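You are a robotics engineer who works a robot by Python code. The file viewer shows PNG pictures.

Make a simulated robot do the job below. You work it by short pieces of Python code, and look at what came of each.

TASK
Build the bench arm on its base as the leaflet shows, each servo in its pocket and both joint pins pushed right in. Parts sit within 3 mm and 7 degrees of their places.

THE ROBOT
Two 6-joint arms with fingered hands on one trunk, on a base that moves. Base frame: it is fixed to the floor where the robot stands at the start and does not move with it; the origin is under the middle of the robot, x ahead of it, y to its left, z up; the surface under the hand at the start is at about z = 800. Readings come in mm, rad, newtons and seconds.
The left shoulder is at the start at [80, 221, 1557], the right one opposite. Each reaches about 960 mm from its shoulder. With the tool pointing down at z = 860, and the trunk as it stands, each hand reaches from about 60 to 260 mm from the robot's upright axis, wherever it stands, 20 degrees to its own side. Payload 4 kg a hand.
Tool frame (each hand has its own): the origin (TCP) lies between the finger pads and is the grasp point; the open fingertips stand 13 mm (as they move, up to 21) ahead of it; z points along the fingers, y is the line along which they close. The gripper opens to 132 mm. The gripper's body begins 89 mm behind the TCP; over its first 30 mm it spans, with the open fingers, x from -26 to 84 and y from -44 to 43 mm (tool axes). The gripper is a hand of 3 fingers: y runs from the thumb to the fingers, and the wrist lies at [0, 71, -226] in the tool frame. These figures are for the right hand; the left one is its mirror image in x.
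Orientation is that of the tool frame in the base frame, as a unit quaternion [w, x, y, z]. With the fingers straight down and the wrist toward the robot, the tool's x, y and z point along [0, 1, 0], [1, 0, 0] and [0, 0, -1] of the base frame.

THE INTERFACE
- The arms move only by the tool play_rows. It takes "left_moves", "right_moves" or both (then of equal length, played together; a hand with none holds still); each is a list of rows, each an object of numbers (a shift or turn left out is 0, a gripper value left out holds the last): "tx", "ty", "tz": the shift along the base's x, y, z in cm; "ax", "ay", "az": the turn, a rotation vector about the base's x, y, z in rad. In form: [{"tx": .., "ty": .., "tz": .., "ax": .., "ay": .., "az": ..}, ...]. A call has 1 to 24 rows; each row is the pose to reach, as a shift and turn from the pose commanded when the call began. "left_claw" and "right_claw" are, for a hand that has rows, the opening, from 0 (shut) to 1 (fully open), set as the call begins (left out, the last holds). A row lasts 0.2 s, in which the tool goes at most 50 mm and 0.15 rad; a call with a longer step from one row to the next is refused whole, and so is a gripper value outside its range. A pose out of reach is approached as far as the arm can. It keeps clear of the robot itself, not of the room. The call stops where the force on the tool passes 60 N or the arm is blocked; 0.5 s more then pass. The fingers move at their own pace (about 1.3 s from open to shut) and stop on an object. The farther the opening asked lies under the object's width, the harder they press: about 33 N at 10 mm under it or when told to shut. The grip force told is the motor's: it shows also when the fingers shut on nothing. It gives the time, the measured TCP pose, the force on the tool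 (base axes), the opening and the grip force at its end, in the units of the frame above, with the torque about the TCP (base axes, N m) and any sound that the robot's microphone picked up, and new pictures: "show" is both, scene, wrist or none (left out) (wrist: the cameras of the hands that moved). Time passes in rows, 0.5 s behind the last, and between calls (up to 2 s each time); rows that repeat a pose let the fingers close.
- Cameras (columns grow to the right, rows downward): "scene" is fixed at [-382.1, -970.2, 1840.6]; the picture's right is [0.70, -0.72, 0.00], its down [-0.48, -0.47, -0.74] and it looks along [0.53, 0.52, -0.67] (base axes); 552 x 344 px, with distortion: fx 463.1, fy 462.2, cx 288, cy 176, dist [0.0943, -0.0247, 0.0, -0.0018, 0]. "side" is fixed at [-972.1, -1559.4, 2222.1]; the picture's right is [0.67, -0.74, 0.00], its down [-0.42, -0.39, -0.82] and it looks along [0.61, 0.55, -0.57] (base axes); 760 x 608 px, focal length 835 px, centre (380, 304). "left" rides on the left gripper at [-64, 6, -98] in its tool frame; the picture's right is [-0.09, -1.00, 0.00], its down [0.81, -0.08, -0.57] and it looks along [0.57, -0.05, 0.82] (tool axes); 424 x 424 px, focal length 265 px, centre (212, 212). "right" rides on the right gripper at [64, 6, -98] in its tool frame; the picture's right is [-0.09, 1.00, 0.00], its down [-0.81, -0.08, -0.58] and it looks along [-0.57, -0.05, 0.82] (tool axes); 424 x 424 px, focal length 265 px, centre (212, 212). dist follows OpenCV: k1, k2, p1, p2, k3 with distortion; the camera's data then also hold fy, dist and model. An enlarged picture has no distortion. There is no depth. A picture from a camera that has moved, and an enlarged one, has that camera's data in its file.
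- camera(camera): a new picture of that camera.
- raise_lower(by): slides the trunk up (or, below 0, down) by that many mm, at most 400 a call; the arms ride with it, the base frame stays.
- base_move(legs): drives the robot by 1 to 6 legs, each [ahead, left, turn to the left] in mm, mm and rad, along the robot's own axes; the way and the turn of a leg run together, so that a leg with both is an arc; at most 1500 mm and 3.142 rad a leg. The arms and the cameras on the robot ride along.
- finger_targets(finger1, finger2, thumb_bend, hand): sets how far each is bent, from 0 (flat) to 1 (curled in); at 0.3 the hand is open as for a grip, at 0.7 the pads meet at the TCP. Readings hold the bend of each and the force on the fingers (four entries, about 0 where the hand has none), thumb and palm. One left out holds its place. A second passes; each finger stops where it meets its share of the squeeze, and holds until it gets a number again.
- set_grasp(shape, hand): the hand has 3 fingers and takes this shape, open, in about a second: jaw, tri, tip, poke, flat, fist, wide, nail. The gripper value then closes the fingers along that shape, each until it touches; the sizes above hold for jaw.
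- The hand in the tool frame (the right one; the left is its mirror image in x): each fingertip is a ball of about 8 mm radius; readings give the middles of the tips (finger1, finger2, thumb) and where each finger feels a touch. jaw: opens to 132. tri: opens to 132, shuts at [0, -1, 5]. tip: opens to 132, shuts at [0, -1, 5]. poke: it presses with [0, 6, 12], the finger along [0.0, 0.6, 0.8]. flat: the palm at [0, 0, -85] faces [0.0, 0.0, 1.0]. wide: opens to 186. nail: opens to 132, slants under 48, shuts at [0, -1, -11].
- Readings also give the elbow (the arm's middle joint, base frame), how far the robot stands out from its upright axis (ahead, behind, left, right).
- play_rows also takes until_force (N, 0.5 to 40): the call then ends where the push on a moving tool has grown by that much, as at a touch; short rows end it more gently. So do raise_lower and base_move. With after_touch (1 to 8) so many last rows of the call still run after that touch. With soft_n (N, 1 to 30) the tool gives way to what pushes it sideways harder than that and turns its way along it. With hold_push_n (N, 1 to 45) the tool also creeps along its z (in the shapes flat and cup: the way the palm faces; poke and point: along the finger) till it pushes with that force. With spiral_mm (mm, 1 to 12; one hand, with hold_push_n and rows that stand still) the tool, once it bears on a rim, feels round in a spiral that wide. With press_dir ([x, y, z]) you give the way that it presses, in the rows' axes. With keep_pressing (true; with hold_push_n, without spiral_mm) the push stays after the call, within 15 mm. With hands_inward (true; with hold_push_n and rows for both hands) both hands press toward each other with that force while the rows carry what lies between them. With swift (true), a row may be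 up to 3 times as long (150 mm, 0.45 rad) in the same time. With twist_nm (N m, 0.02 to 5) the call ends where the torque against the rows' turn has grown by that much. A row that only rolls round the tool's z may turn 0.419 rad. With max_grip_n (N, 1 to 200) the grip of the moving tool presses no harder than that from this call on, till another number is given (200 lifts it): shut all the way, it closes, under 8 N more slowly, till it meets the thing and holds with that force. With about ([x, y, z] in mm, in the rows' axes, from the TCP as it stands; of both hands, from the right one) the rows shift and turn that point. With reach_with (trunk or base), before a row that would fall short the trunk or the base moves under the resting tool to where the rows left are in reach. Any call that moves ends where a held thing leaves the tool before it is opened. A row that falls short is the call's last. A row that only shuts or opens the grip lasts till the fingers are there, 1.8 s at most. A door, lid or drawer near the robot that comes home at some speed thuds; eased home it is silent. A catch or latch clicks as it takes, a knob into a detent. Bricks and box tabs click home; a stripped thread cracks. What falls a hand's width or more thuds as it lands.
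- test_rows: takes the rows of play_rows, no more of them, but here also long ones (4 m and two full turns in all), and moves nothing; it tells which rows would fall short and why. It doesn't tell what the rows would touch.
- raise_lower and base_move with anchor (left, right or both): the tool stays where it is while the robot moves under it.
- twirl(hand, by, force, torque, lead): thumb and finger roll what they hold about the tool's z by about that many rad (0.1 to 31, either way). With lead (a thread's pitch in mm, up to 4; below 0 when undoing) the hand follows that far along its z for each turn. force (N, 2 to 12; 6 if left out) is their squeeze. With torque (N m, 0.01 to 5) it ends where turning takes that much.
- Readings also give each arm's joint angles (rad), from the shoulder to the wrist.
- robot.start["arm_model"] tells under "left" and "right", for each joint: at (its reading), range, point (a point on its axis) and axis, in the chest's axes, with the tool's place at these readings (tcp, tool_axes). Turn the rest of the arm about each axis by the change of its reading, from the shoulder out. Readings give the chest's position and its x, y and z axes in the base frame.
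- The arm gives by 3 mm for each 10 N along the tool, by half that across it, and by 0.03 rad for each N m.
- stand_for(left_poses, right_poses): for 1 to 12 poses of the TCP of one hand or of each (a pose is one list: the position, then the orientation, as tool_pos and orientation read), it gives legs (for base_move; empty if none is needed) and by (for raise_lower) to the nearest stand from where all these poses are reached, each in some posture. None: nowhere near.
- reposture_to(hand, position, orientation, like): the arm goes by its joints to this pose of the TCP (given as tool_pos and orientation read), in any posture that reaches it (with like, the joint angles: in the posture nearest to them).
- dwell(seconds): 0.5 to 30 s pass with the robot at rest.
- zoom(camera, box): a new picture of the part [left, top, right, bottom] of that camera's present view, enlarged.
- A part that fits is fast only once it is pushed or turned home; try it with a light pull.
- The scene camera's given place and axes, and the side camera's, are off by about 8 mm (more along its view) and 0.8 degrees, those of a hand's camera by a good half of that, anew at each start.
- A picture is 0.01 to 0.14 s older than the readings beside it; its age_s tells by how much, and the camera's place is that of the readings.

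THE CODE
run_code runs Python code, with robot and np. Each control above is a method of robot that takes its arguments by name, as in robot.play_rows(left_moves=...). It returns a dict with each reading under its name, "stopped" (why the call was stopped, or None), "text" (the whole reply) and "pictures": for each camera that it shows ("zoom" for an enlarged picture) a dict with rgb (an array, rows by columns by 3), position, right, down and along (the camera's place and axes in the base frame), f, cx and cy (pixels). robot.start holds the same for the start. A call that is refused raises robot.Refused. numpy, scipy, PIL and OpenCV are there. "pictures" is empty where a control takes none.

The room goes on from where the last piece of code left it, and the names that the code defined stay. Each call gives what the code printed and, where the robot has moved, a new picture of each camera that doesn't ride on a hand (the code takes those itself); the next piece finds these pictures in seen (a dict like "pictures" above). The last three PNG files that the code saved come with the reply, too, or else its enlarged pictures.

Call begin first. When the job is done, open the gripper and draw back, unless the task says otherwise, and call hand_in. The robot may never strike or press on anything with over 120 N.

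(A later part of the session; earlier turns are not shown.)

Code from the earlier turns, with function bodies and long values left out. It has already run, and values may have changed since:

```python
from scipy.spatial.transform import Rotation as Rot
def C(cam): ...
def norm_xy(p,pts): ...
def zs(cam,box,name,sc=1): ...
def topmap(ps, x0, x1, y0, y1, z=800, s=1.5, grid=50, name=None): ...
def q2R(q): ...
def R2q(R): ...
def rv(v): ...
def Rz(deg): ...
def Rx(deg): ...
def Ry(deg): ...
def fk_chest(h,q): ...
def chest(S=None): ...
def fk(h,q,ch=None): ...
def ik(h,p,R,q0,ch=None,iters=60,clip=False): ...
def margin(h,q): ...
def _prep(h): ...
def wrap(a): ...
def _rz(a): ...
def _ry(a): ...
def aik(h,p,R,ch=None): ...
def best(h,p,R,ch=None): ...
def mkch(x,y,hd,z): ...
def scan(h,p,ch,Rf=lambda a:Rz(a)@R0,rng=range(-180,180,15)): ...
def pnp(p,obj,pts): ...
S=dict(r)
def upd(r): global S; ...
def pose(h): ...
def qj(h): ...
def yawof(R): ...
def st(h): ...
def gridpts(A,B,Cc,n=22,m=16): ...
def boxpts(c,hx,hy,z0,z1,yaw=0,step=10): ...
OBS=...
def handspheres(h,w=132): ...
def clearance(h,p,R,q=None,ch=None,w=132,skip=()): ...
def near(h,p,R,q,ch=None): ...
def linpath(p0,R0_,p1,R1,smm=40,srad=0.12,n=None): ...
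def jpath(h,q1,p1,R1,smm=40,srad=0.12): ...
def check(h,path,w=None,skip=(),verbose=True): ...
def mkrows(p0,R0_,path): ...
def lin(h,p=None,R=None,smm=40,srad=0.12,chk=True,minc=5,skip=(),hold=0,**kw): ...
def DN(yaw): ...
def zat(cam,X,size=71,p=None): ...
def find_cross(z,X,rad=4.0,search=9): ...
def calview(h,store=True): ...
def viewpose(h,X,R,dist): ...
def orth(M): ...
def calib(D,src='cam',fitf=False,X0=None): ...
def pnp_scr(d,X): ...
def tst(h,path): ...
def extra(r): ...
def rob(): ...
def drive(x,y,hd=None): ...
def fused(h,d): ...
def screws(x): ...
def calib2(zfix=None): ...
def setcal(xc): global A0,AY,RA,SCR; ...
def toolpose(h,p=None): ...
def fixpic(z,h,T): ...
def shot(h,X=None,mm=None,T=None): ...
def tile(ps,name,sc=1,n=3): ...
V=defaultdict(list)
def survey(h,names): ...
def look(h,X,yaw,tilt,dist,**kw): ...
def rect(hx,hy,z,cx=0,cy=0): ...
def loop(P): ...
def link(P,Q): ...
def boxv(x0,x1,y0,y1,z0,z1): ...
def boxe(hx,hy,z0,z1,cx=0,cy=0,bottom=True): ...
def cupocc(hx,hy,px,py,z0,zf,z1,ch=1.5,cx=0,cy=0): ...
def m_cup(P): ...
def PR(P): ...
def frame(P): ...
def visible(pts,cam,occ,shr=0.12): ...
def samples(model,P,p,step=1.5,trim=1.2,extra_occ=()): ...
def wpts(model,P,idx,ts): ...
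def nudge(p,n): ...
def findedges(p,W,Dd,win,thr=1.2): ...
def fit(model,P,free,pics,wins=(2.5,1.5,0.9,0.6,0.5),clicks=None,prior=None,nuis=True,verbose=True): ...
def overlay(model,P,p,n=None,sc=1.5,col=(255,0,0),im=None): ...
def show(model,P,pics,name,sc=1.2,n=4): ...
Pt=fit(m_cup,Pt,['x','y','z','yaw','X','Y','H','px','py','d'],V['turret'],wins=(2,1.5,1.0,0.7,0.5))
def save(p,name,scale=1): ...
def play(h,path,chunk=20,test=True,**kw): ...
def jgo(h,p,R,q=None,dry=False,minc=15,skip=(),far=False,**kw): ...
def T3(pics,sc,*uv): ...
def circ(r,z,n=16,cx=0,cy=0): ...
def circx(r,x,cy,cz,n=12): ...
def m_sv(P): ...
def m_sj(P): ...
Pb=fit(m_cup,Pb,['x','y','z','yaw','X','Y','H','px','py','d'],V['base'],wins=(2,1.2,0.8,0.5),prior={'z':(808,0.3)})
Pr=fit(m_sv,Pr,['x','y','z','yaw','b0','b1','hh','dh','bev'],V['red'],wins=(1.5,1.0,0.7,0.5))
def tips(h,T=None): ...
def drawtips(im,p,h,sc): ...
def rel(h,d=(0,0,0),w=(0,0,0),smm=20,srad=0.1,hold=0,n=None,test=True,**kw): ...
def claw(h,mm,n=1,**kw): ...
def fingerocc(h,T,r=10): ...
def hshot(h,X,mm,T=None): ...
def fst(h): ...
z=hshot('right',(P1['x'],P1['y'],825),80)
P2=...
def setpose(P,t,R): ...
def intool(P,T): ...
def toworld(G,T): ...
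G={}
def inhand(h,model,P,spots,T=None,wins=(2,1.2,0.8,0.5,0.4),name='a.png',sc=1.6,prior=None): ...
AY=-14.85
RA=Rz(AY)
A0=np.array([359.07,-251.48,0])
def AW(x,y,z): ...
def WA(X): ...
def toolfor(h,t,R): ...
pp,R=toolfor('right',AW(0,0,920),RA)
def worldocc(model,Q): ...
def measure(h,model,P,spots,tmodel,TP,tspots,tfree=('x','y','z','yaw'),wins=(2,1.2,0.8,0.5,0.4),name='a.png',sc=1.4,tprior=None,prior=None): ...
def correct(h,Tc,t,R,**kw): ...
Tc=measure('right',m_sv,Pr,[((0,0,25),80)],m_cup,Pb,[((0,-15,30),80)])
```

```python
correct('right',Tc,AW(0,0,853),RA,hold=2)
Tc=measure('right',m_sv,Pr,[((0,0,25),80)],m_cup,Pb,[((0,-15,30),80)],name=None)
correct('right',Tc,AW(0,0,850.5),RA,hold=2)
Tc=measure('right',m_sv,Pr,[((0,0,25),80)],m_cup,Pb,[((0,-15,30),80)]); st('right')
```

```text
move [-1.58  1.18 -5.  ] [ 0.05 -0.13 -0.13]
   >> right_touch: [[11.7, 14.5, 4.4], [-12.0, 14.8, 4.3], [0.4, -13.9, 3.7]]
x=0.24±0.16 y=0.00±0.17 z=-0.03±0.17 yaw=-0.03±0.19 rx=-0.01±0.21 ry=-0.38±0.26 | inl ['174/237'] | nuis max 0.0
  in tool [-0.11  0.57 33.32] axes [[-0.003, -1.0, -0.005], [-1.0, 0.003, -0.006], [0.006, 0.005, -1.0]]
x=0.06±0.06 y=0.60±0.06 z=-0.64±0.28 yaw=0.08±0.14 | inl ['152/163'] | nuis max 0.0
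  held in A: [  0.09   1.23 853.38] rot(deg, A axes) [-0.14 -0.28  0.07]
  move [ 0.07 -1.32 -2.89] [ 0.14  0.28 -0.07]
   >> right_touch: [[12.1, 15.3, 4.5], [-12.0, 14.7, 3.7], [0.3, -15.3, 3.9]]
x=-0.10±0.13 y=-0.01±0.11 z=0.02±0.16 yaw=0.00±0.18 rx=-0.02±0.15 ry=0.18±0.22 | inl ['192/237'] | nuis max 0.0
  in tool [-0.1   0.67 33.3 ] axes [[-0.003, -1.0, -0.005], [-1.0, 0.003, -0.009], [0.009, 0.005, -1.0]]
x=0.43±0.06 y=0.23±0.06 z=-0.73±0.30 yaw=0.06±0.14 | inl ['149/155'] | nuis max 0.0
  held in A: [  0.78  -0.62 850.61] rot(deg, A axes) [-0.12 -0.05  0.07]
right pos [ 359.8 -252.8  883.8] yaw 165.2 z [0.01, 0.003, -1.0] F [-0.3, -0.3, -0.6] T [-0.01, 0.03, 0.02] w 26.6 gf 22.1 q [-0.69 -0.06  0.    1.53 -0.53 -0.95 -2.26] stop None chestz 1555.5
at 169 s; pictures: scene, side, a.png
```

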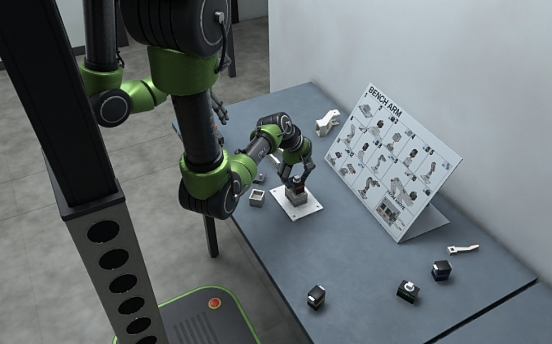

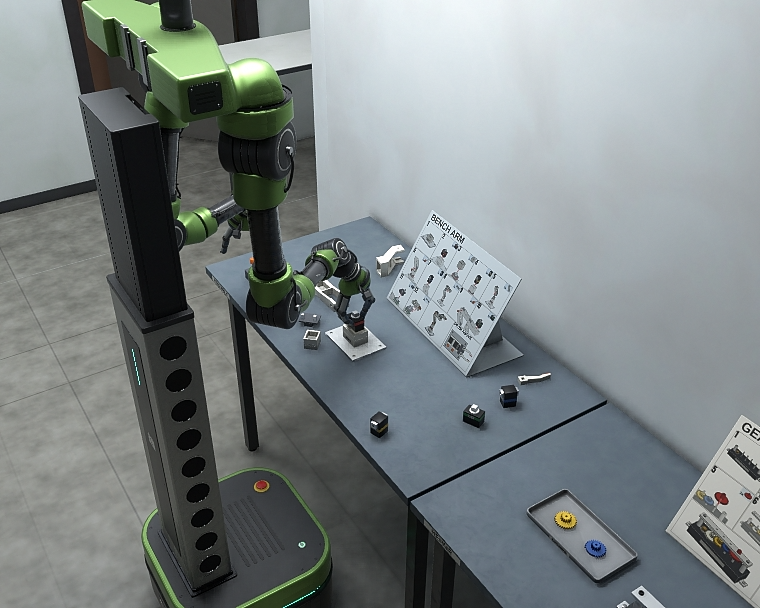

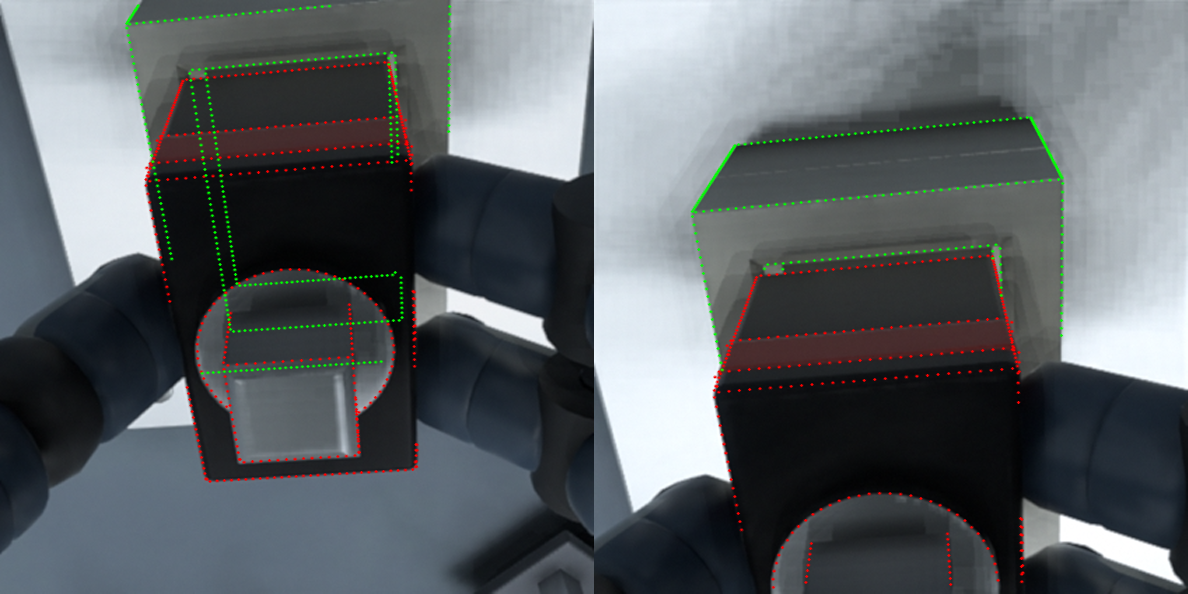

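```python
rel('right',RA@[-0.4,0.3,-6],smm=2,until_force=5); st('right'); fst('right')
if not S['stopped']:
    rel('right',[0,0,-17],smm=2.5,until_force=8); st('right'); fst('right')
Tc=measure('right',m_sv,Pr,[((0,0,25),80)],m_cup,Pb,[((0,-15,30),80)])
```

```text
>> right_touch: [[12.1, 15.4, 3.5], [-12.9, 15.7, 4.3], [-0.2, -14.5, 4.1]]
right pos [ 358.5 -251.8  879. ] yaw 165.3 z [0.01, 0.0, -1.0] F [-0.7, 0.1, -0.7] T [0.02, 0.03, -0.01] w 26.6 gf 21.7 q [-0.69 -0.06  0.    1.51 -0.54 -0.94 -2.25] stop None chestz 1555.5
  fingers [10.4, 10.5, 0.0, 0.0, 20.9, 0.0] [[12.4, 20.2, 3.7], [-11.3, 20.2, 3.6], [-0.2, -19.7, 3.2]] w 26.6 gf 21.7 F [-0.7, 0.1, -0.7]
   >> right_touch: [[12.6, 15.3, 3.9], [-12.0, 15.1, 4.8], [0.2, -14.8, 4.4]]
right pos [ 359.3 -252.3  863.1] yaw 165.2 z [0.01, 0.003, -1.0] F [-1.4, 1.2, 1.9] T [0.0, 0.04, -0.03] w 26.7 gf 21.9 q [-0.69 -0.04  0.    1.45 -0.55 -0.9  -2.22] stop None chestz 1555.6
  fingers [11.2, 11.1, 0.0, 0.0, 21.6, 0.0] [[12.0, 21.0, 4.3], [-11.8, 21.3, 3.7], [-0.2, -19.7, 3.2]] w 26.7 gf 21.9 F [-1.4, 1.2, 1.9]
x=-0.22±0.18 y=-0.10±0.22 z=0.29±0.18 yaw=-0.15±0.17 rx=-0.18±0.28 ry=0.11±0.29 | inl ['180/247'] | nuis max 0.0
  in tool [-0.    0.89 33.01] axes [[-0.0, -1.0, -0.009], [-1.0, 0.0, -0.011], [0.011, 0.009, -1.0]]
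x=-0.13±0.07 y=0.06±0.07 z=-0.04±0.27 yaw=0.04±0.15 | inl ['145/153'] | nuis max 0.0
  held in A: [  0.28  -0.03 829.35] rot(deg, A axes) [-0.25  0.05 -0.03]
at 172 s; pictures: scene, side, a.png
```

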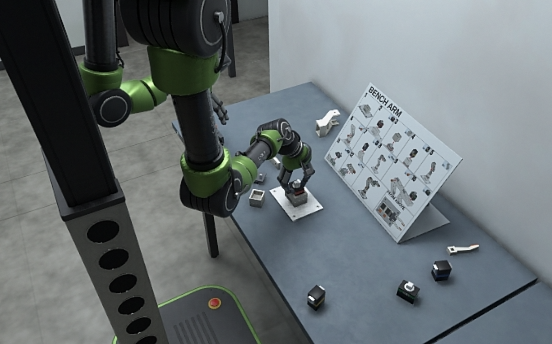

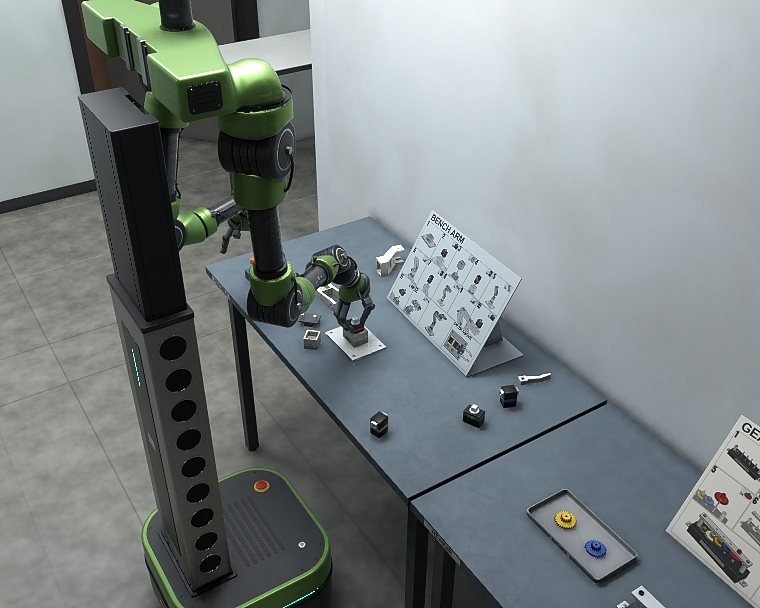

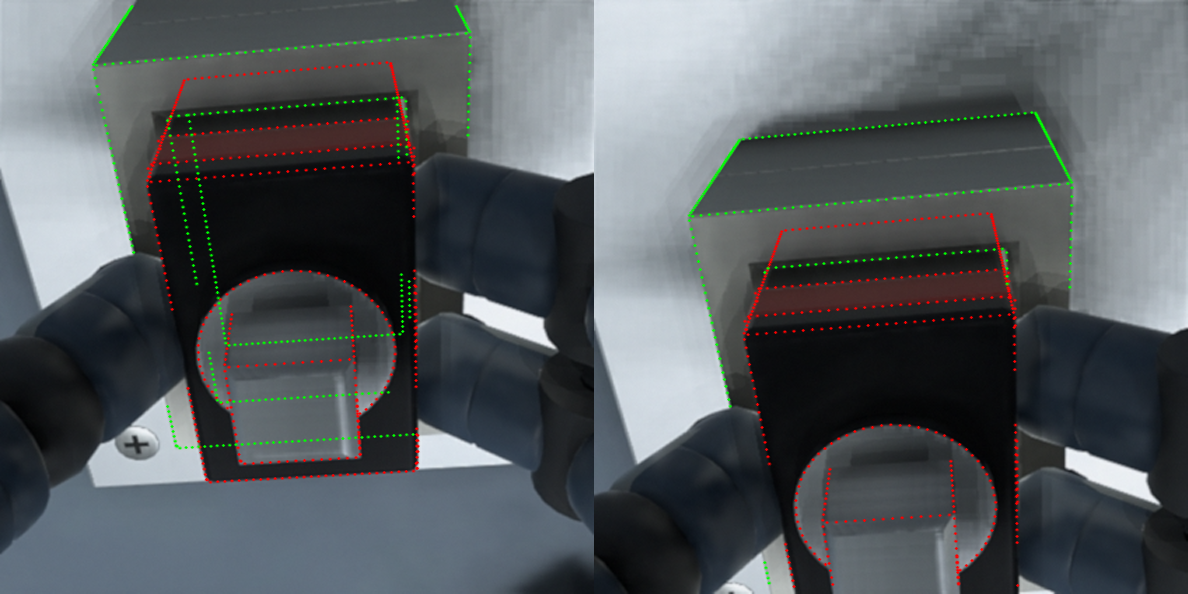

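```python
rel('right',[0,0,-7],smm=1,until_force=11); st('right'); fst('right'); print(S['_last']['text'][-400:])
Tc=measure('right',m_sv,Pr,[((0,0,25),80)],m_cup,Pb,[((0,-15,30),80)],name=None)
rel('right',[0,0,5],smm=1,hold=2); st('right'); fst('right')
Tc=measure('right',m_sv,Pr,[((0,0,25),80)],m_cup,Pb,[((0,-15,30),80)],name=None)
```

```text
>> right_touch: [[12.5, 16.4, 3.5], [-11.7, 16.2, 3.7], [0.5, -14.1, 2.9]] | heard: snap | stopped in row 7 (right hand): the force on the tool changed by as much as was asked; the commanded pose now lies on the row's line, as far along as the tool got
STOPPED stopped in row 7 (right hand): the force on the tool changed by as much as was asked; the commanded pose now lies on the row's line, as far along as the tool got
right pos [ 359.4 -252.1  863.1] yaw 165.1 z [0.012, 0.001, -1.0] F [-1.8, 1.3, 1.8] T [0.02, 0.07, -0.01] w 27.3 gf 21.9 q [-0.69 -0.04  0.    1.45 -0.55 -0.9  -2.21] stop stopped in row 7 (right hand): the force on the tool changed by as much as was asked; the commanded pose now lies on the row's line, as far along as the tool got chestz 1555.4
  fingers [11.6, 11.5, 0.1, 0.0, 21.7, 0.0] [[12.0, 21.0, 4.3], [-11.8, 21.3, 3.7], [-0.2, -19.7, 3.2]] w 27.3 gf 21.9 F [-1.8, 1.3, 1.8]
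.0, 31.0]
robot x, y, heading: [-52.1, -142.8, -0.264]
stands out: [489.0, 290.0, 424.0, 321.0]
chest position: [-50.9, -148.1, 1555.4]
chest axes: [[0.9656, -0.2602, -0.0008], [0.2602, 0.9656, -0.0006], [0.0009, 0.0004, 1.0]]
heard: snap
stopped in row 7 (right hand): the force on the tool changed by as much as was asked; the commanded pose now lies on the row's line, as far along as the tool got
x=-0.22±0.18 y=-0.06±0.23 z=0.17±0.18 yaw=0.03±0.17 rx=-0.12±0.28 ry=-0.03±0.28 | inl ['176/248'] | nuis max 0.0
  in tool [ 0.06  1.11 32.84] axes [[-0.001, -1.0, -0.011], [-1.0, 0.001, -0.01], [0.01, 0.011, -1.0]]
x=-0.07±0.07 y=0.15±0.07 z=-0.07±0.31 yaw=0.02±0.14 | inl ['129/152'] | nuis max 0.0
  held in A: [  0.08   0.19 829.75] rot(deg, A axes) [-0.28 -0.06 -0.03]
   >> right_touch: [[11.9, 15.1, 3.3], [-11.9, 14.3, 5.0], [-0.6, -14.9, 4.3]]
right pos [ 359.3 -251.4  862. ] yaw 165.1 z [0.009, 0.005, -1.0] F [3.0, 5.6, -9.5] T [0.02, 0.01, -0.01] w 26.9 gf 21.9 q [-0.69 -0.05  0.    1.46 -0.55 -0.9  -2.22] stop None chestz 1556.4
  fingers [9.2, 9.1, 0.1, 0.1, 20.0, 0.0] [[12.0, 21.0, 4.3], [-11.8, 21.3, 3.7], [-0.2, -19.7, 3.2]] w 26.9 gf 21.9 F [3.0, 5.6, -9.5]
x=0.34±0.18 y=0.22±0.23 z=-0.88±0.19 yaw=0.06±0.18 rx=-0.07±0.28 ry=-0.10±0.29 | inl ['177/244'] | nuis max 0.0
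  in tool [-0.15  0.78 33.73] axes [[-0.002, -1.0, -0.012], [-1.0, 0.002, -0.009], [0.009, 0.012, -1.0]]
x=-0.01±0.08 y=0.38±0.07 z=-1.42±0.30 yaw=0.05±0.14 | inl ['132/153'] | nuis max 0.0
  held in A: [  0.03   0.24 829.54] rot(deg, A axes) [-0.27  0.04  0.01]
at 175 s; pictures: scene, side, 535_zoom.png, 540_zoom.png, 542_zoom.png
```

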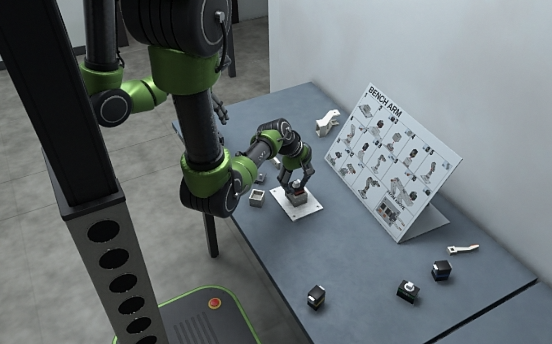

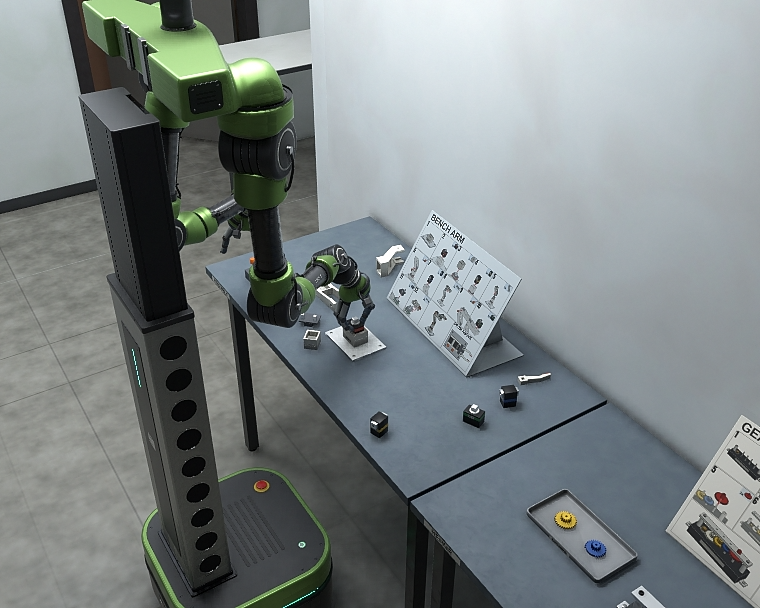

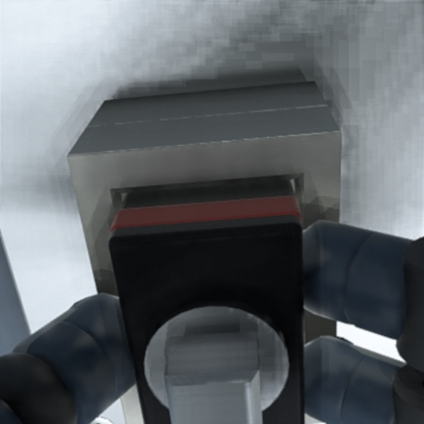

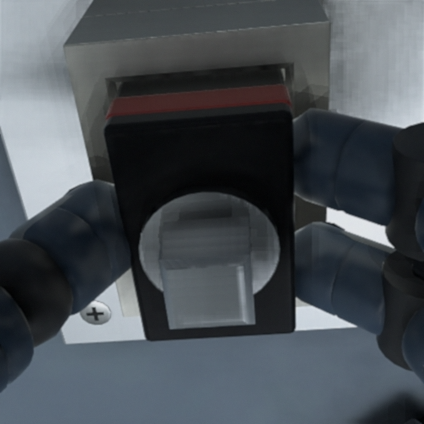

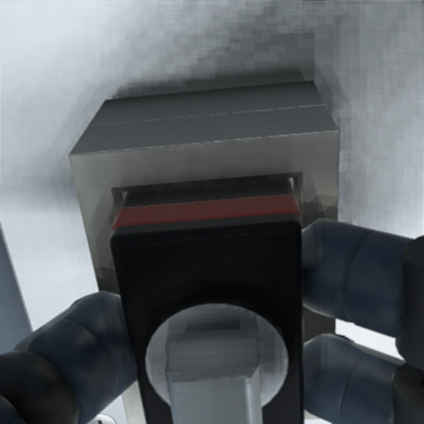

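```python
rel('right',[0,0,-3.5],smm=2); claw('right',55); rel('right',[0,0,90],smm=20); st('right')
OBS['asm']=np.vstack([boxpts(A0,23,31,800,848,AY),boxpts(A0,15,23,848,881,AY)])
def selfm(h,q):
    _,_,pts,_=fk_chest(h,q); e=pts[3]; s=1 if h=='left' else -1
    return np.hypot(max(0,e[0]+110),max(0,s*e[1]-80))/100-1.05   # elbow to the column, rough
def posem(h,poses,ch,side=None):
    bestm=-9;bq=None
    for sd in([side] if side else[1,-1]):
        m=9;Q=[]
        for p,R in poses:
            sol=[q for q in aik(h,p,R,ch)[:2] if q[5]<0 and q[6]*sd>-0.6]
            if not sol: m=-9;break
            q=sol[0]; m=min(m,margin(h,q),q[3]-0.45,selfm(h,q),abs(q[5])-0.2); Q.append(q)
        if m>bestm: bestm,bq=m,Q
    return bestm,bq
def stands(h,poses,xs=(-430,-480,-540),ys=range(-150,401,50),hds=(0,),zs=(1557,1480,1400),top=6):
    out=[]
    for xa in xs:
        for ya in ys:
            for hd in hds:
                for z in zs:
                    o=AW(xa,ya,0); m,Q=posem(h,poses,mkch(o[0],o[1],AY+hd,z)); out.append((round(float(m),2),xa,ya,hd,z))
    out.sort(reverse=True); print(h,out[:top],'| now %.2f'%posem(h,poses,chest())[0])
print(WA(np.r_[rob()[0],0]))
tp=np.array([266.6,-174.3,830])
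for h,yp,yq in(('right',122.1,75.15),('right',212.1,165.15),('right',-57.9,-104.85),('left',-57.9,-104.85),('left',122.1,75.15),('left',212.1,165.15)):
    print(yp,end=' '); stands(h,[(tp,DN(yp)),(tp+[0,0,90],DN(yp)),(AW(0,0,940),DN(yq)),(AW(0,0,898),DN(yq))])
z=zat('side',AW(0,0,860),100); save(z,'a.png')
```

```text
>> right_touch: [[10.8, 15.4, 3.4], [-12.4, 14.5, 4.0], [-0.1, -14.6, 4.0]]
right pos [ 357.7 -251.8  952.9] yaw 165.2 z [0.012, 0.001, -1.0] F [0.8, 0.6, -0.1] T [0.02, 0.0, 0.01] w 54.6 gf 0.0 q [-0.69 -0.08  0.    1.76 -0.47 -1.13 -2.37] stop None chestz 1557.1
[-427.69   -2.72    0.  ]
122.1 right [(0.51, -540, 350, 0, 1557), (0.49, -480, 350, 0, 1557), (0.47, -540, 400, 0, 1557), (0.44, -540, 300, 0, 1557), (0.41, -480, 400, 0, 1557), (0.41, -480, 300, 0, 1557)] | now -0.00
212.1 right [(0.45, -430, 400, 0, 1557), (0.45, -480, 400, 0, 1557), (0.39, -540, 400, 0, 1557), (0.34, -480, 400, 0, 1480), (0.31, -480, 350, 0, 1557), (0.31, -540, 400, 0, 1480)] | now -0.08
-57.9 right [(0.47, -430, -100, 0, 1557), (0.4, -430, -50, 0, 1557), (0.37, -430, -150, 0, 1480), (0.37, -480, -50, 0, 1557), (0.36, -480, -100, 0, 1557), (0.35, -480, -150, 0, 1480)] | now 0.33
-57.9 left [(-0.12, -540, -150, 0, 1557), (-0.15, -480, -150, 0, 1557), (-0.16, -430, -150, 0, 1557), (-0.16, -540, -100, 0, 1557), (-0.17, -540, 50, 0, 1557), (-0.18, -540, -50, 0, 1557)] | now -0.26
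122.1 left [(0.5, -540, -50, 0, 1557), (0.5, -540, -100, 0, 1557), (0.48, -430, -100, 0, 1557), (0.48, -480, -100, 0, 1557), (0.45, -480, -50, 0, 1557), (0.43, -540, -150, 0, 1557)] | now 0.12
212.1 left [(0.49, -540, 0, 0, 1557), (0.47, -430, -50, 0, 1557), (0.46, -540, 50, 0, 1557), (0.44, -480, 0, 0, 1557), (0.43, -480, -50, 0, 1557), (0.42, -540, 100, 0, 1557)] | now 0.37
at 179 s; pictures: scene, side, a.png
```

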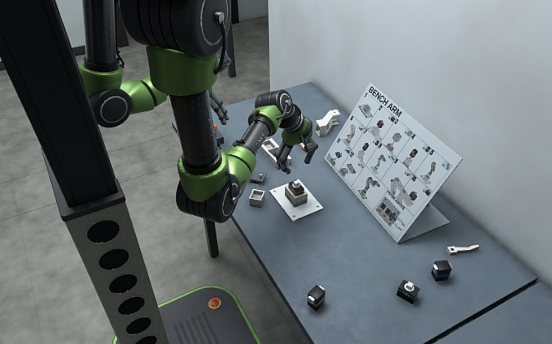

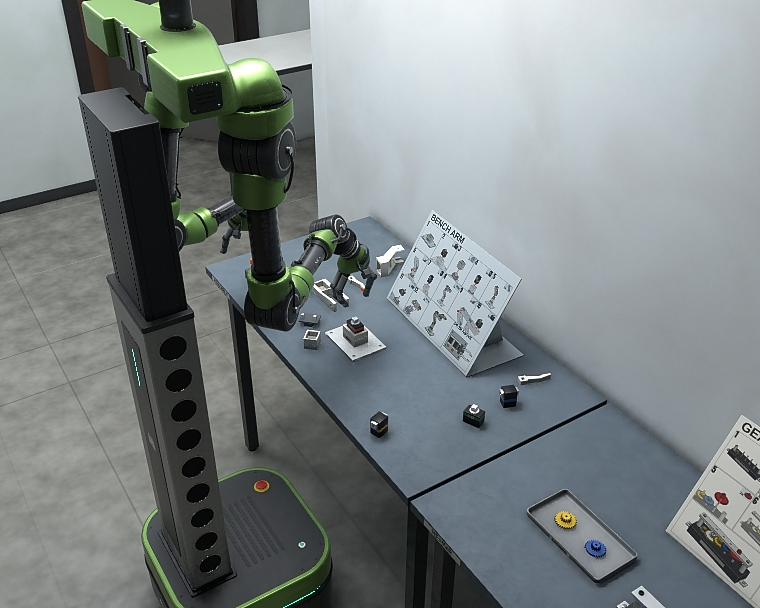

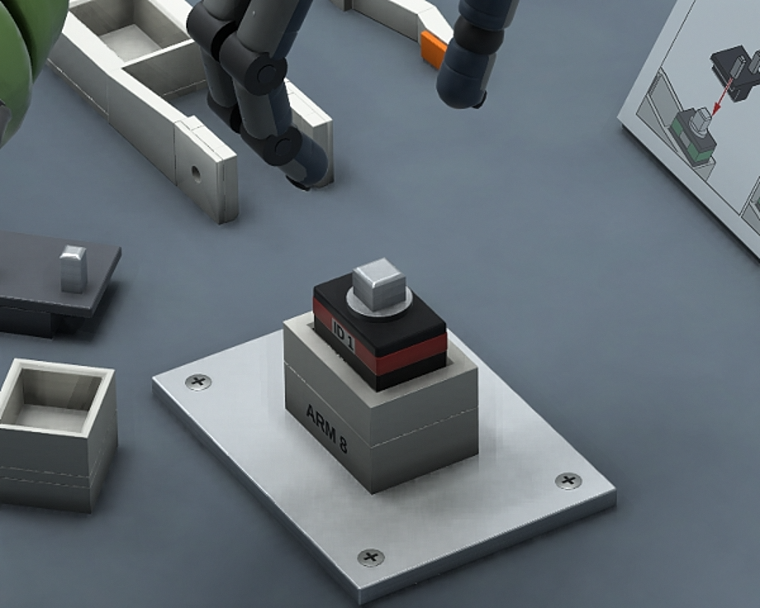

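```python
jgo('right',(260,-480,980),DN(110))
for X,yaw,tilt,dist in[((130,-550,825),90,30,240),((130,-550,825),45,15,240),((130,-550,825),70,45,240)]:
    try: look('right',X,yaw,tilt,dist)
    except Exception as e: print('skip',str(e)[:200]); continue
    survey('right',['yellow'])
tile(V['yellow'],'a.png',1.2)
jgo('left',(360,0,990),DN(-130))
jgo('left',(266.6,-174.3,920),DN(212.1),left_claw=0.5)
jgo('left',(266.6,-174.3,872),DN(212.1),skip=('turret',),minc=10); upd(robot.dwell(seconds=0.5))
z=hshot('left',(266.6,-174.3,820),75)
Pt.update(z=799.5); P1=fit(m_cup,Pt,['x','y','z','yaw'],[z],nuis=False); 
p=shot('left'); tile([overlay(m_cup,P1,z,None,1.5),drawtips(overlay(m_cup,P1,p,None,1.5),p,'left',1.5)],'b.png'); print(z['T'][0])
```

```text
path n 9 margin 0.54 jump 0.07 qend [-0.14 -0.29  0.    2.02 -0.62 -1.4  -2.04] {'table': 141, 'leaf': 186, 'asm': 62, 'pins': 393, 'upper': 340, 'wall': 333, 'green': 196, 'blue': 258, 'yellow': 164, 'turret': 134, 'fore': 205, 'palm': 163}
path n 6 margin 0.30 jump 0.05 qend [ 0.07 -0.27  0.    1.82 -0.84 -1.7  -2.16] {'table': 128, 'leaf': 248, 'asm': 222, 'pins': 599, 'upper': 557, 'wall': 399, 'green': 177, 'blue': 259, 'yellow': 82, 'turret': 281, 'fore': 409, 'palm': 352}
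path n 8 margin 0.04 jump 0.09 qend [ 0.23 -0.32  0.    1.91 -0.65 -1.97 -1.51] {'table': 121, 'leaf': 316, 'asm': 292, 'pins': 625, 'upper': 588, 'wall': 411, 'green': 223, 'blue': 313, 'yellow': 77, 'turret': 319, 'fore': 464, 'palm': 400}
skip no ik
path n 12 margin 0.16 jump 0.07 qend [-0.14 -0.33  0.    2.09 -0.67 -1.52 -1.92] {'table': 147, 'leaf': 319, 'asm': 185, 'pins': 81, 'upper': 288, 'wall': 413, 'green': 610, 'blue': 641, 'yellow': 509, 'turret': 169, 'fore': 155, 'palm': 137}
path n 6 margin 0.38 jump 0.12 qend [-0.84 -0.25  0.    1.81 -0.7  -1.63 -1.5 ] {'table': 107, 'leaf': 256, 'asm': 90, 'pins': 142, 'upper': 262, 'wall': 407, 'green': 454, 'blue': 510, 'yellow': 315, 'turret': 84, 'fore': 110, 'palm': 71}
path n 2 margin 0.45 jump 0.13 qend [-0.85 -0.23  0.    1.65 -0.7  -1.52 -1.4 ] {'table': 59, 'leaf': 267, 'asm': 70, 'pins': 279, 'upper': 332, 'wall': 458, 'green': 460, 'blue': 511, 'yellow': 328, 'fore': 124, 'palm': 30}
x=266.60±0.04 y=-175.06±0.05 z=801.35±0.14 yaw=32.14±0.13 | inl ['280/295'] | nuis max 0.0
[ 266.6  -172.86  871.9 ]
at 193 s; pictures: scene, side, a.png, b.png
```

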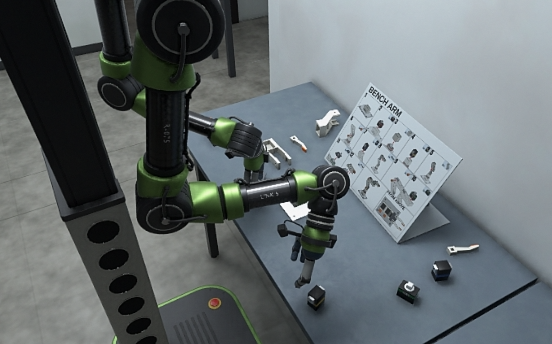

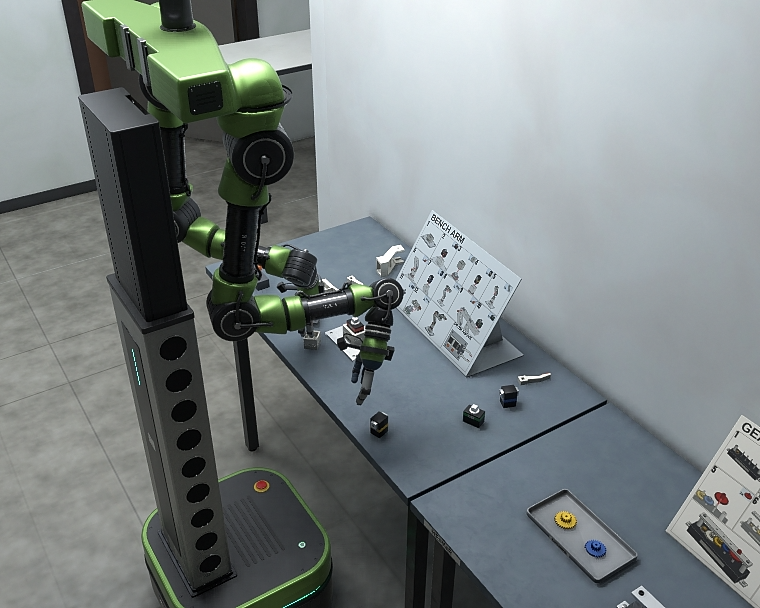

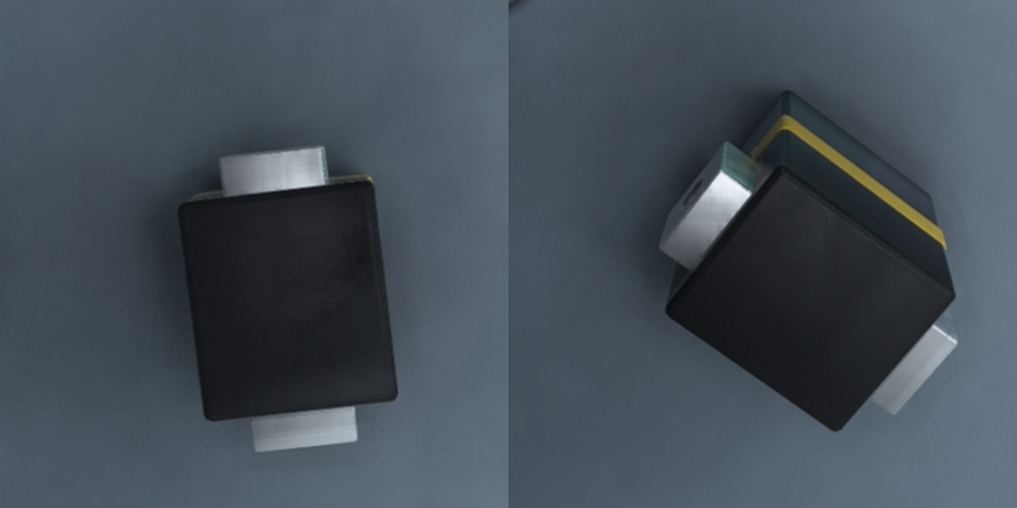

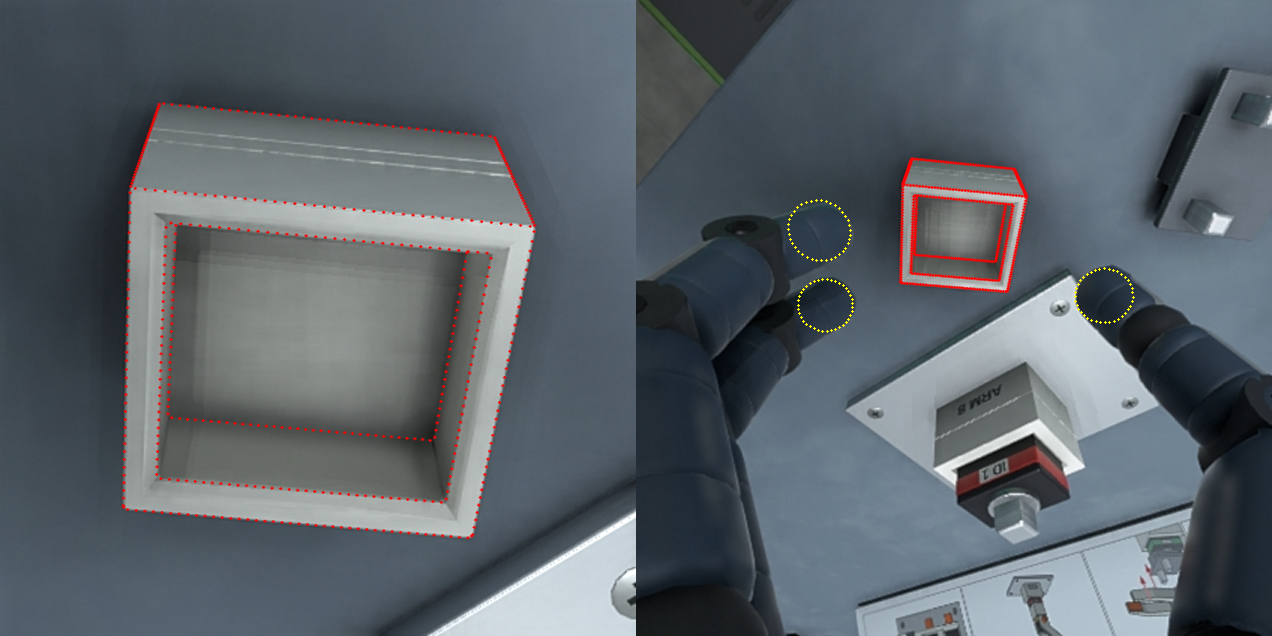

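```python
Pt.update(X=42,Y=38,H=34.6,px=34.6,py=30.6,d=17.6,rx=0,ry=0)
P1=fit(m_cup,dict(P1,**{k:Pt[k] for k in('X','Y','H','px','py','d','rx','ry')}),['x','y','z','yaw'],[z],nuis=False)
def approach(h,T,goal,R,first=15,uf=6):
    d=np.array(goal)-T[0]; dR=Rot.from_matrix(R@T[1].T).as_rotvec(); a=R[:,2]; al=d@a; print('  approach',d,np.degrees(dR))
    rel(h,d-a*(al-first),dR); rel(h,a*(al-first),smm=8,until_force=uf); st(h)
approach('left',z['T'],[P1['x'],P1['y'],P1['z']+28],DN(P1['yaw']+180),first=10)
claw('left',0,max_grip_n=22); claw('left',0,3); fst('left')
T=toolpose('left'); G['left']=intool(P1,T); inhand('left',m_cup,Pt,[((0,0,20),80)],T=T,wins=(3,2,1.2,0.8,0.5,0.4),name=None)
rel('left',[0,0,20],smm=7); rel('left',[0,0,100],smm=25); fst('left'); OBS.pop('turret')
inhand('left',m_cup,Pt,[((0,0,20),80)]);
```

```text
x=266.88±0.05 y=-175.39±0.05 z=800.12±0.14 yaw=32.14±0.13 | inl ['279/295'] | nuis max 0.0
  approach [  0.28  -2.53 -43.79] [0.1  0.03 0.08]
left pos [ 267.2 -175.1  826.1] yaw -147.9 z [0.001, -0.003, -1.0] F [-0.2, 0.2, 1.1] T [0.01, 0.02, 0.01] w 65.6 gf 0.1 q [-0.86 -0.19  0.    1.49 -0.7  -1.43 -1.31] stop None chestz 1556.8
   >> left_touch: [[-12.1, 22.1, 5.9], [12.1, 22.1, 4.7], [-0.3, -20.4, 2.9]]
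   >> left_touch: [[-11.6, 21.8, 5.2], [12.5, 23.1, 5.9], [0.0, -20.1, 3.0]]
  fingers [10.8, 10.9, 0.1, 0.0, 21.6, 0.1] [[-11.8, 27.4, 5.7], [12.2, 26.7, 3.8], [0.8, -26.0, 3.2]] w 39.2 gf 22.6 F [-0.4, 0.1, -0.2]
x=0.32±0.09 y=1.17±0.07 z=1.02±0.10 yaw=-0.02±0.15 rx=-0.18±0.14 ry=-1.45±0.19 | inl ['276/293'] | nuis max 0.0
  in tool [-1.42 -0.23 25.57] axes [[-0.001, -1.0, -0.001], [-1.0, 0.001, 0.026], [-0.026, 0.001, -1.0]]
   >> left_touch: [[-12.0, 21.8, 5.3], [11.5, 22.1, 6.1], [0.2, -19.9, 3.2]]
   >> left_touch: [[-12.6, 22.1, 5.3], [11.7, 21.2, 4.9], [0.1, -19.8, 3.6]]
  fingers [10.7, 10.7, 0.0, 0.0, 21.5, 0.0] [[-11.8, 27.4, 5.7], [12.2, 26.7, 3.8], [0.8, -26.0, 3.2]] w 39.2 gf 21.9 F [0.5, 0.5, -0.6]
x=0.07±0.11 y=-0.04±0.08 z=-0.03±0.11 yaw=-0.06±0.16 rx=0.04±0.15 ry=-0.14±0.23 | inl ['259/293'] | nuis max 0.0
  in tool [-1.39 -0.3  25.6 ] axes [[0.0, -1.0, -0.0], [-1.0, -0.0, 0.028], [-0.028, 0.0, -1.0]]
at 201 s; pictures: scene, side, a.png
```

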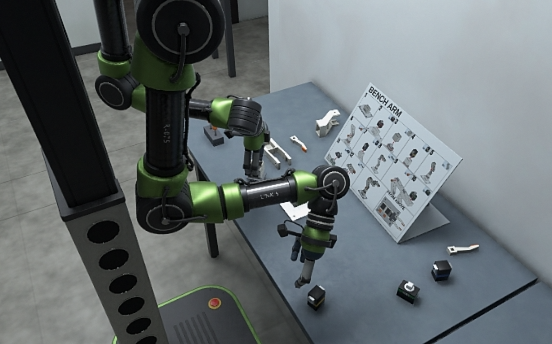

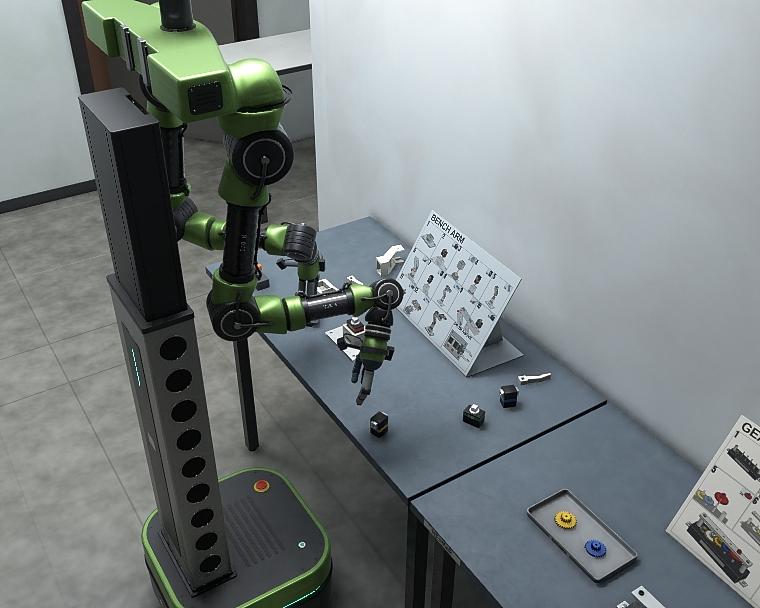

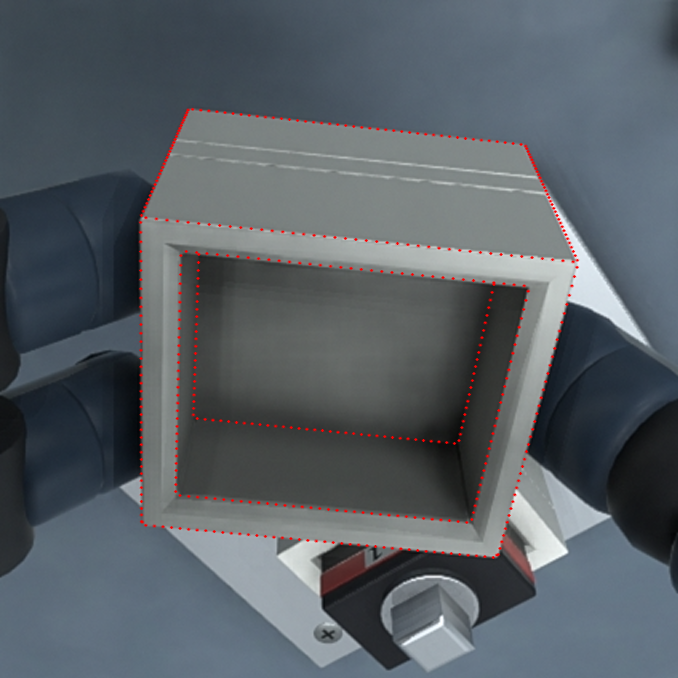

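```python
ASM={}; _AC={}
def placed(name,model,P,x,y,z,yaw=0,rx=0,ry=0):
    Q={k:v for k,v in P.items() if k not in('F','_N')}; Q.update(x=x,y=y,z=z,yaw=yaw,rx=rx,ry=ry); ASM[name]=(model,Q); _AC.clear()
def m_asm(P):
    key=P.get('parts')
    if key not in _AC:
        E=[];O=[]
        for n,(m,Q) in ASM.items():
            t,R=frame(Q); e,o=m(Q)
            if key is None or n in key: E+=[(R@a+t,R@b+t) for a,b in e]
            O+=[v@R.T+t for v in o]
        _AC[key]=(np.array(E),O)
    return _AC[key]
def PA(*parts): return dict(x=A0[0],y=A0[1],z=0,yaw=AY,parts=tuple(parts) or None)
Pb.update(X=45.9,Y=61.8,H=39.7,px=30.55,py=46.55,d=17.7)
placed('base',m_cup,Pb,0,0,808); placed('red',m_sv,Pr,0,0,829.7)
pp,R=toolfor('left',AW(0,0,925),RA); jgo('left',pp,R); upd(robot.dwell(seconds=0.5))
Tc=measure('left',m_cup,Pt,[((0,0,20),80)],m_asm,PA(),[((0,10,855),90)])
```

```text
path n 8 margin 0.39 jump 0.12 qend [-0.65 -0.07  0.    1.74 -0.43 -1.14 -2.41] {'table': 127, 'leaf': 195, 'asm': 48, 'pins': 310, 'upper': 316, 'wall': 333, 'green': 413, 'blue': 435, 'yellow': 327, 'fore': 166, 'palm': 103}
   >> left_touch: [[-11.8, 21.7, 5.0], [11.8, 22.3, 4.4], [-0.5, -19.0, 2.6]]
x=-0.10±0.09 y=-0.02±0.09 z=-0.10±0.10 yaw=0.02±0.16 rx=-0.01±0.15 ry=0.20±0.19 | inl ['271/293'] | nuis max 0.0
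  in tool [-1.36 -0.21 25.7 ] axes [[-0.0, -1.0, -0.0], [-1.0, 0.0, 0.025], [-0.025, 0.0, -1.0]]
x=0.21±0.04 y=-1.03±0.05 z=-0.21±0.31 yaw=-0.04±0.11 | inl ['320/369'] | nuis max 0.0
  held in A: [ -0.52  -1.65 924.85] rot(deg, A axes) [0.14 0.32 0.46]
at 203 s; pictures: scene, side, a.png
```

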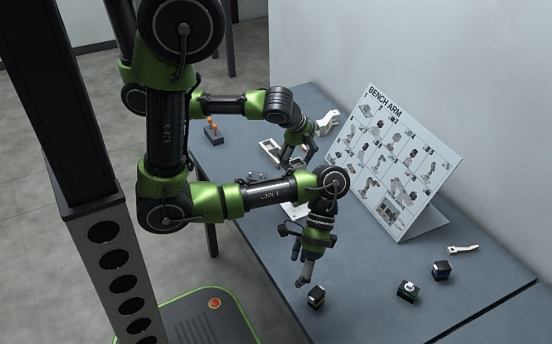

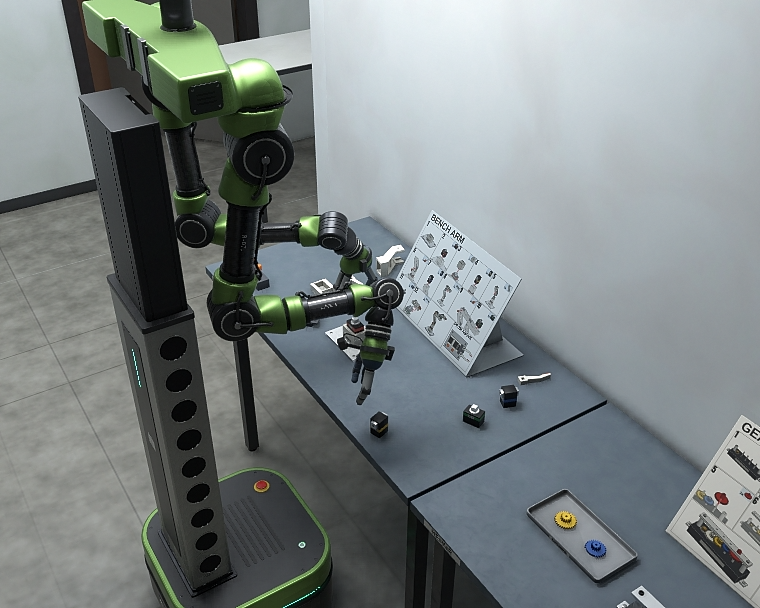

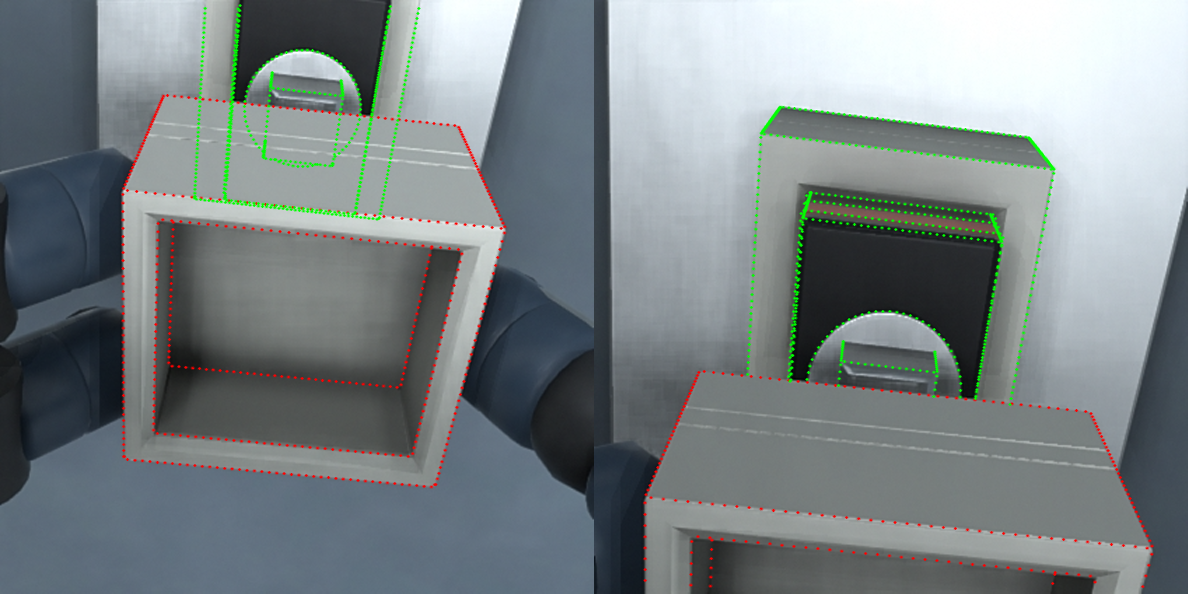

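```python
import io,contextlib
def quiet(f,*a,**k):
    b=io.StringIO()
    with contextlib.redirect_stdout(b): r=f(*a,**k)
    quiet.out=b.getvalue(); return r
def extra(r):
    skip=('tool_pos','orientation','wrist_force','wrist_torque','gripper_width','gripper_force','_shape','_bend','fingertips','joint angles','_elbow','trunk travel','robot x, y','stands out','chest ','time:','finger forces','joints allow','mean force','_touch')
    L=[l for l in r['text'].split('\n') if not any(k in l.split(':')[0]+':' for k in skip)]
    if L: print('   >>',' | '.join(L))
def st(h):
    p,R=pose(h); print(h,'pos',p,'A',WA(p),'yaw %.1f'%yawof(R),'z',np.round(R[:,2],3).tolist(),'F_A',np.array(S[h+'_wrist_force'])@RA,'T',S[h+'_wrist_torque'],'w',S[h+'_gripper_width'],'gf',S[h+'_gripper_force'],'q',qj(h))
def held(h,Tc,R0=None):
    t,R=toworld(G[h],Tc); print('  held A',WA(t),'rot',np.degrees(Rot.from_matrix(R@(RA if R0 is None else R0).T).as_rotvec()@RA),'inl',[l.split('inl')[1].split('|')[0] for l in quiet.out.split('\n') if 'inl' in l])
def servo(h,mf,Tc,targets,R,axis=(0,0,-1),gain=0.65):
    a=np.array(axis,float)
    for t in targets:
        pp,Rt=toolfor(h,t,R); t0,R0_=toworld(G[h],Tc); e=np.array(t)-t0; lat=e-a*(e@a); g=gain if np.linalg.norm(lat)<2.5 else 0.9
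        d=pp-Tc[0]-lat*(1-g); w=Rot.from_matrix(Rt@Tc[1].T).as_rotvec()
        rel(h,d,w,hold=2,smm=12,until_force=5) ; 
        if S['stopped']: print('touch!'); 
        Tc=quiet(mf); held(h,Tc,R)
        if S['stopped']: break
    return Tc
mf=lambda: measure('left',m_cup,Pt,[((0,0,20),80)],m_asm,PA(),[((0,18,850),85)])
Tc=servo('left',mf,Tc,[AW(0,0,895),AW(0,0,888),AW(0,0,884)],RA)
```

```text
held A [  0.35  -0.45 895.51] rot [ 0.19  0.48 -0.03] inl [" ['275/293'] ", " ['229/280'] "]
  held A [  0.19   0.37 887.96] rot [-0.22  0.48 -0.11] inl [" ['282/293'] ", " ['216/266'] "]
  held A [  0.23  -0.23 884.14] rot [-0.   -0.23 -0.15] inl [" ['279/293'] ", " ['205/266'] "]
at 207 s; pictures: scene, side, a.png
```

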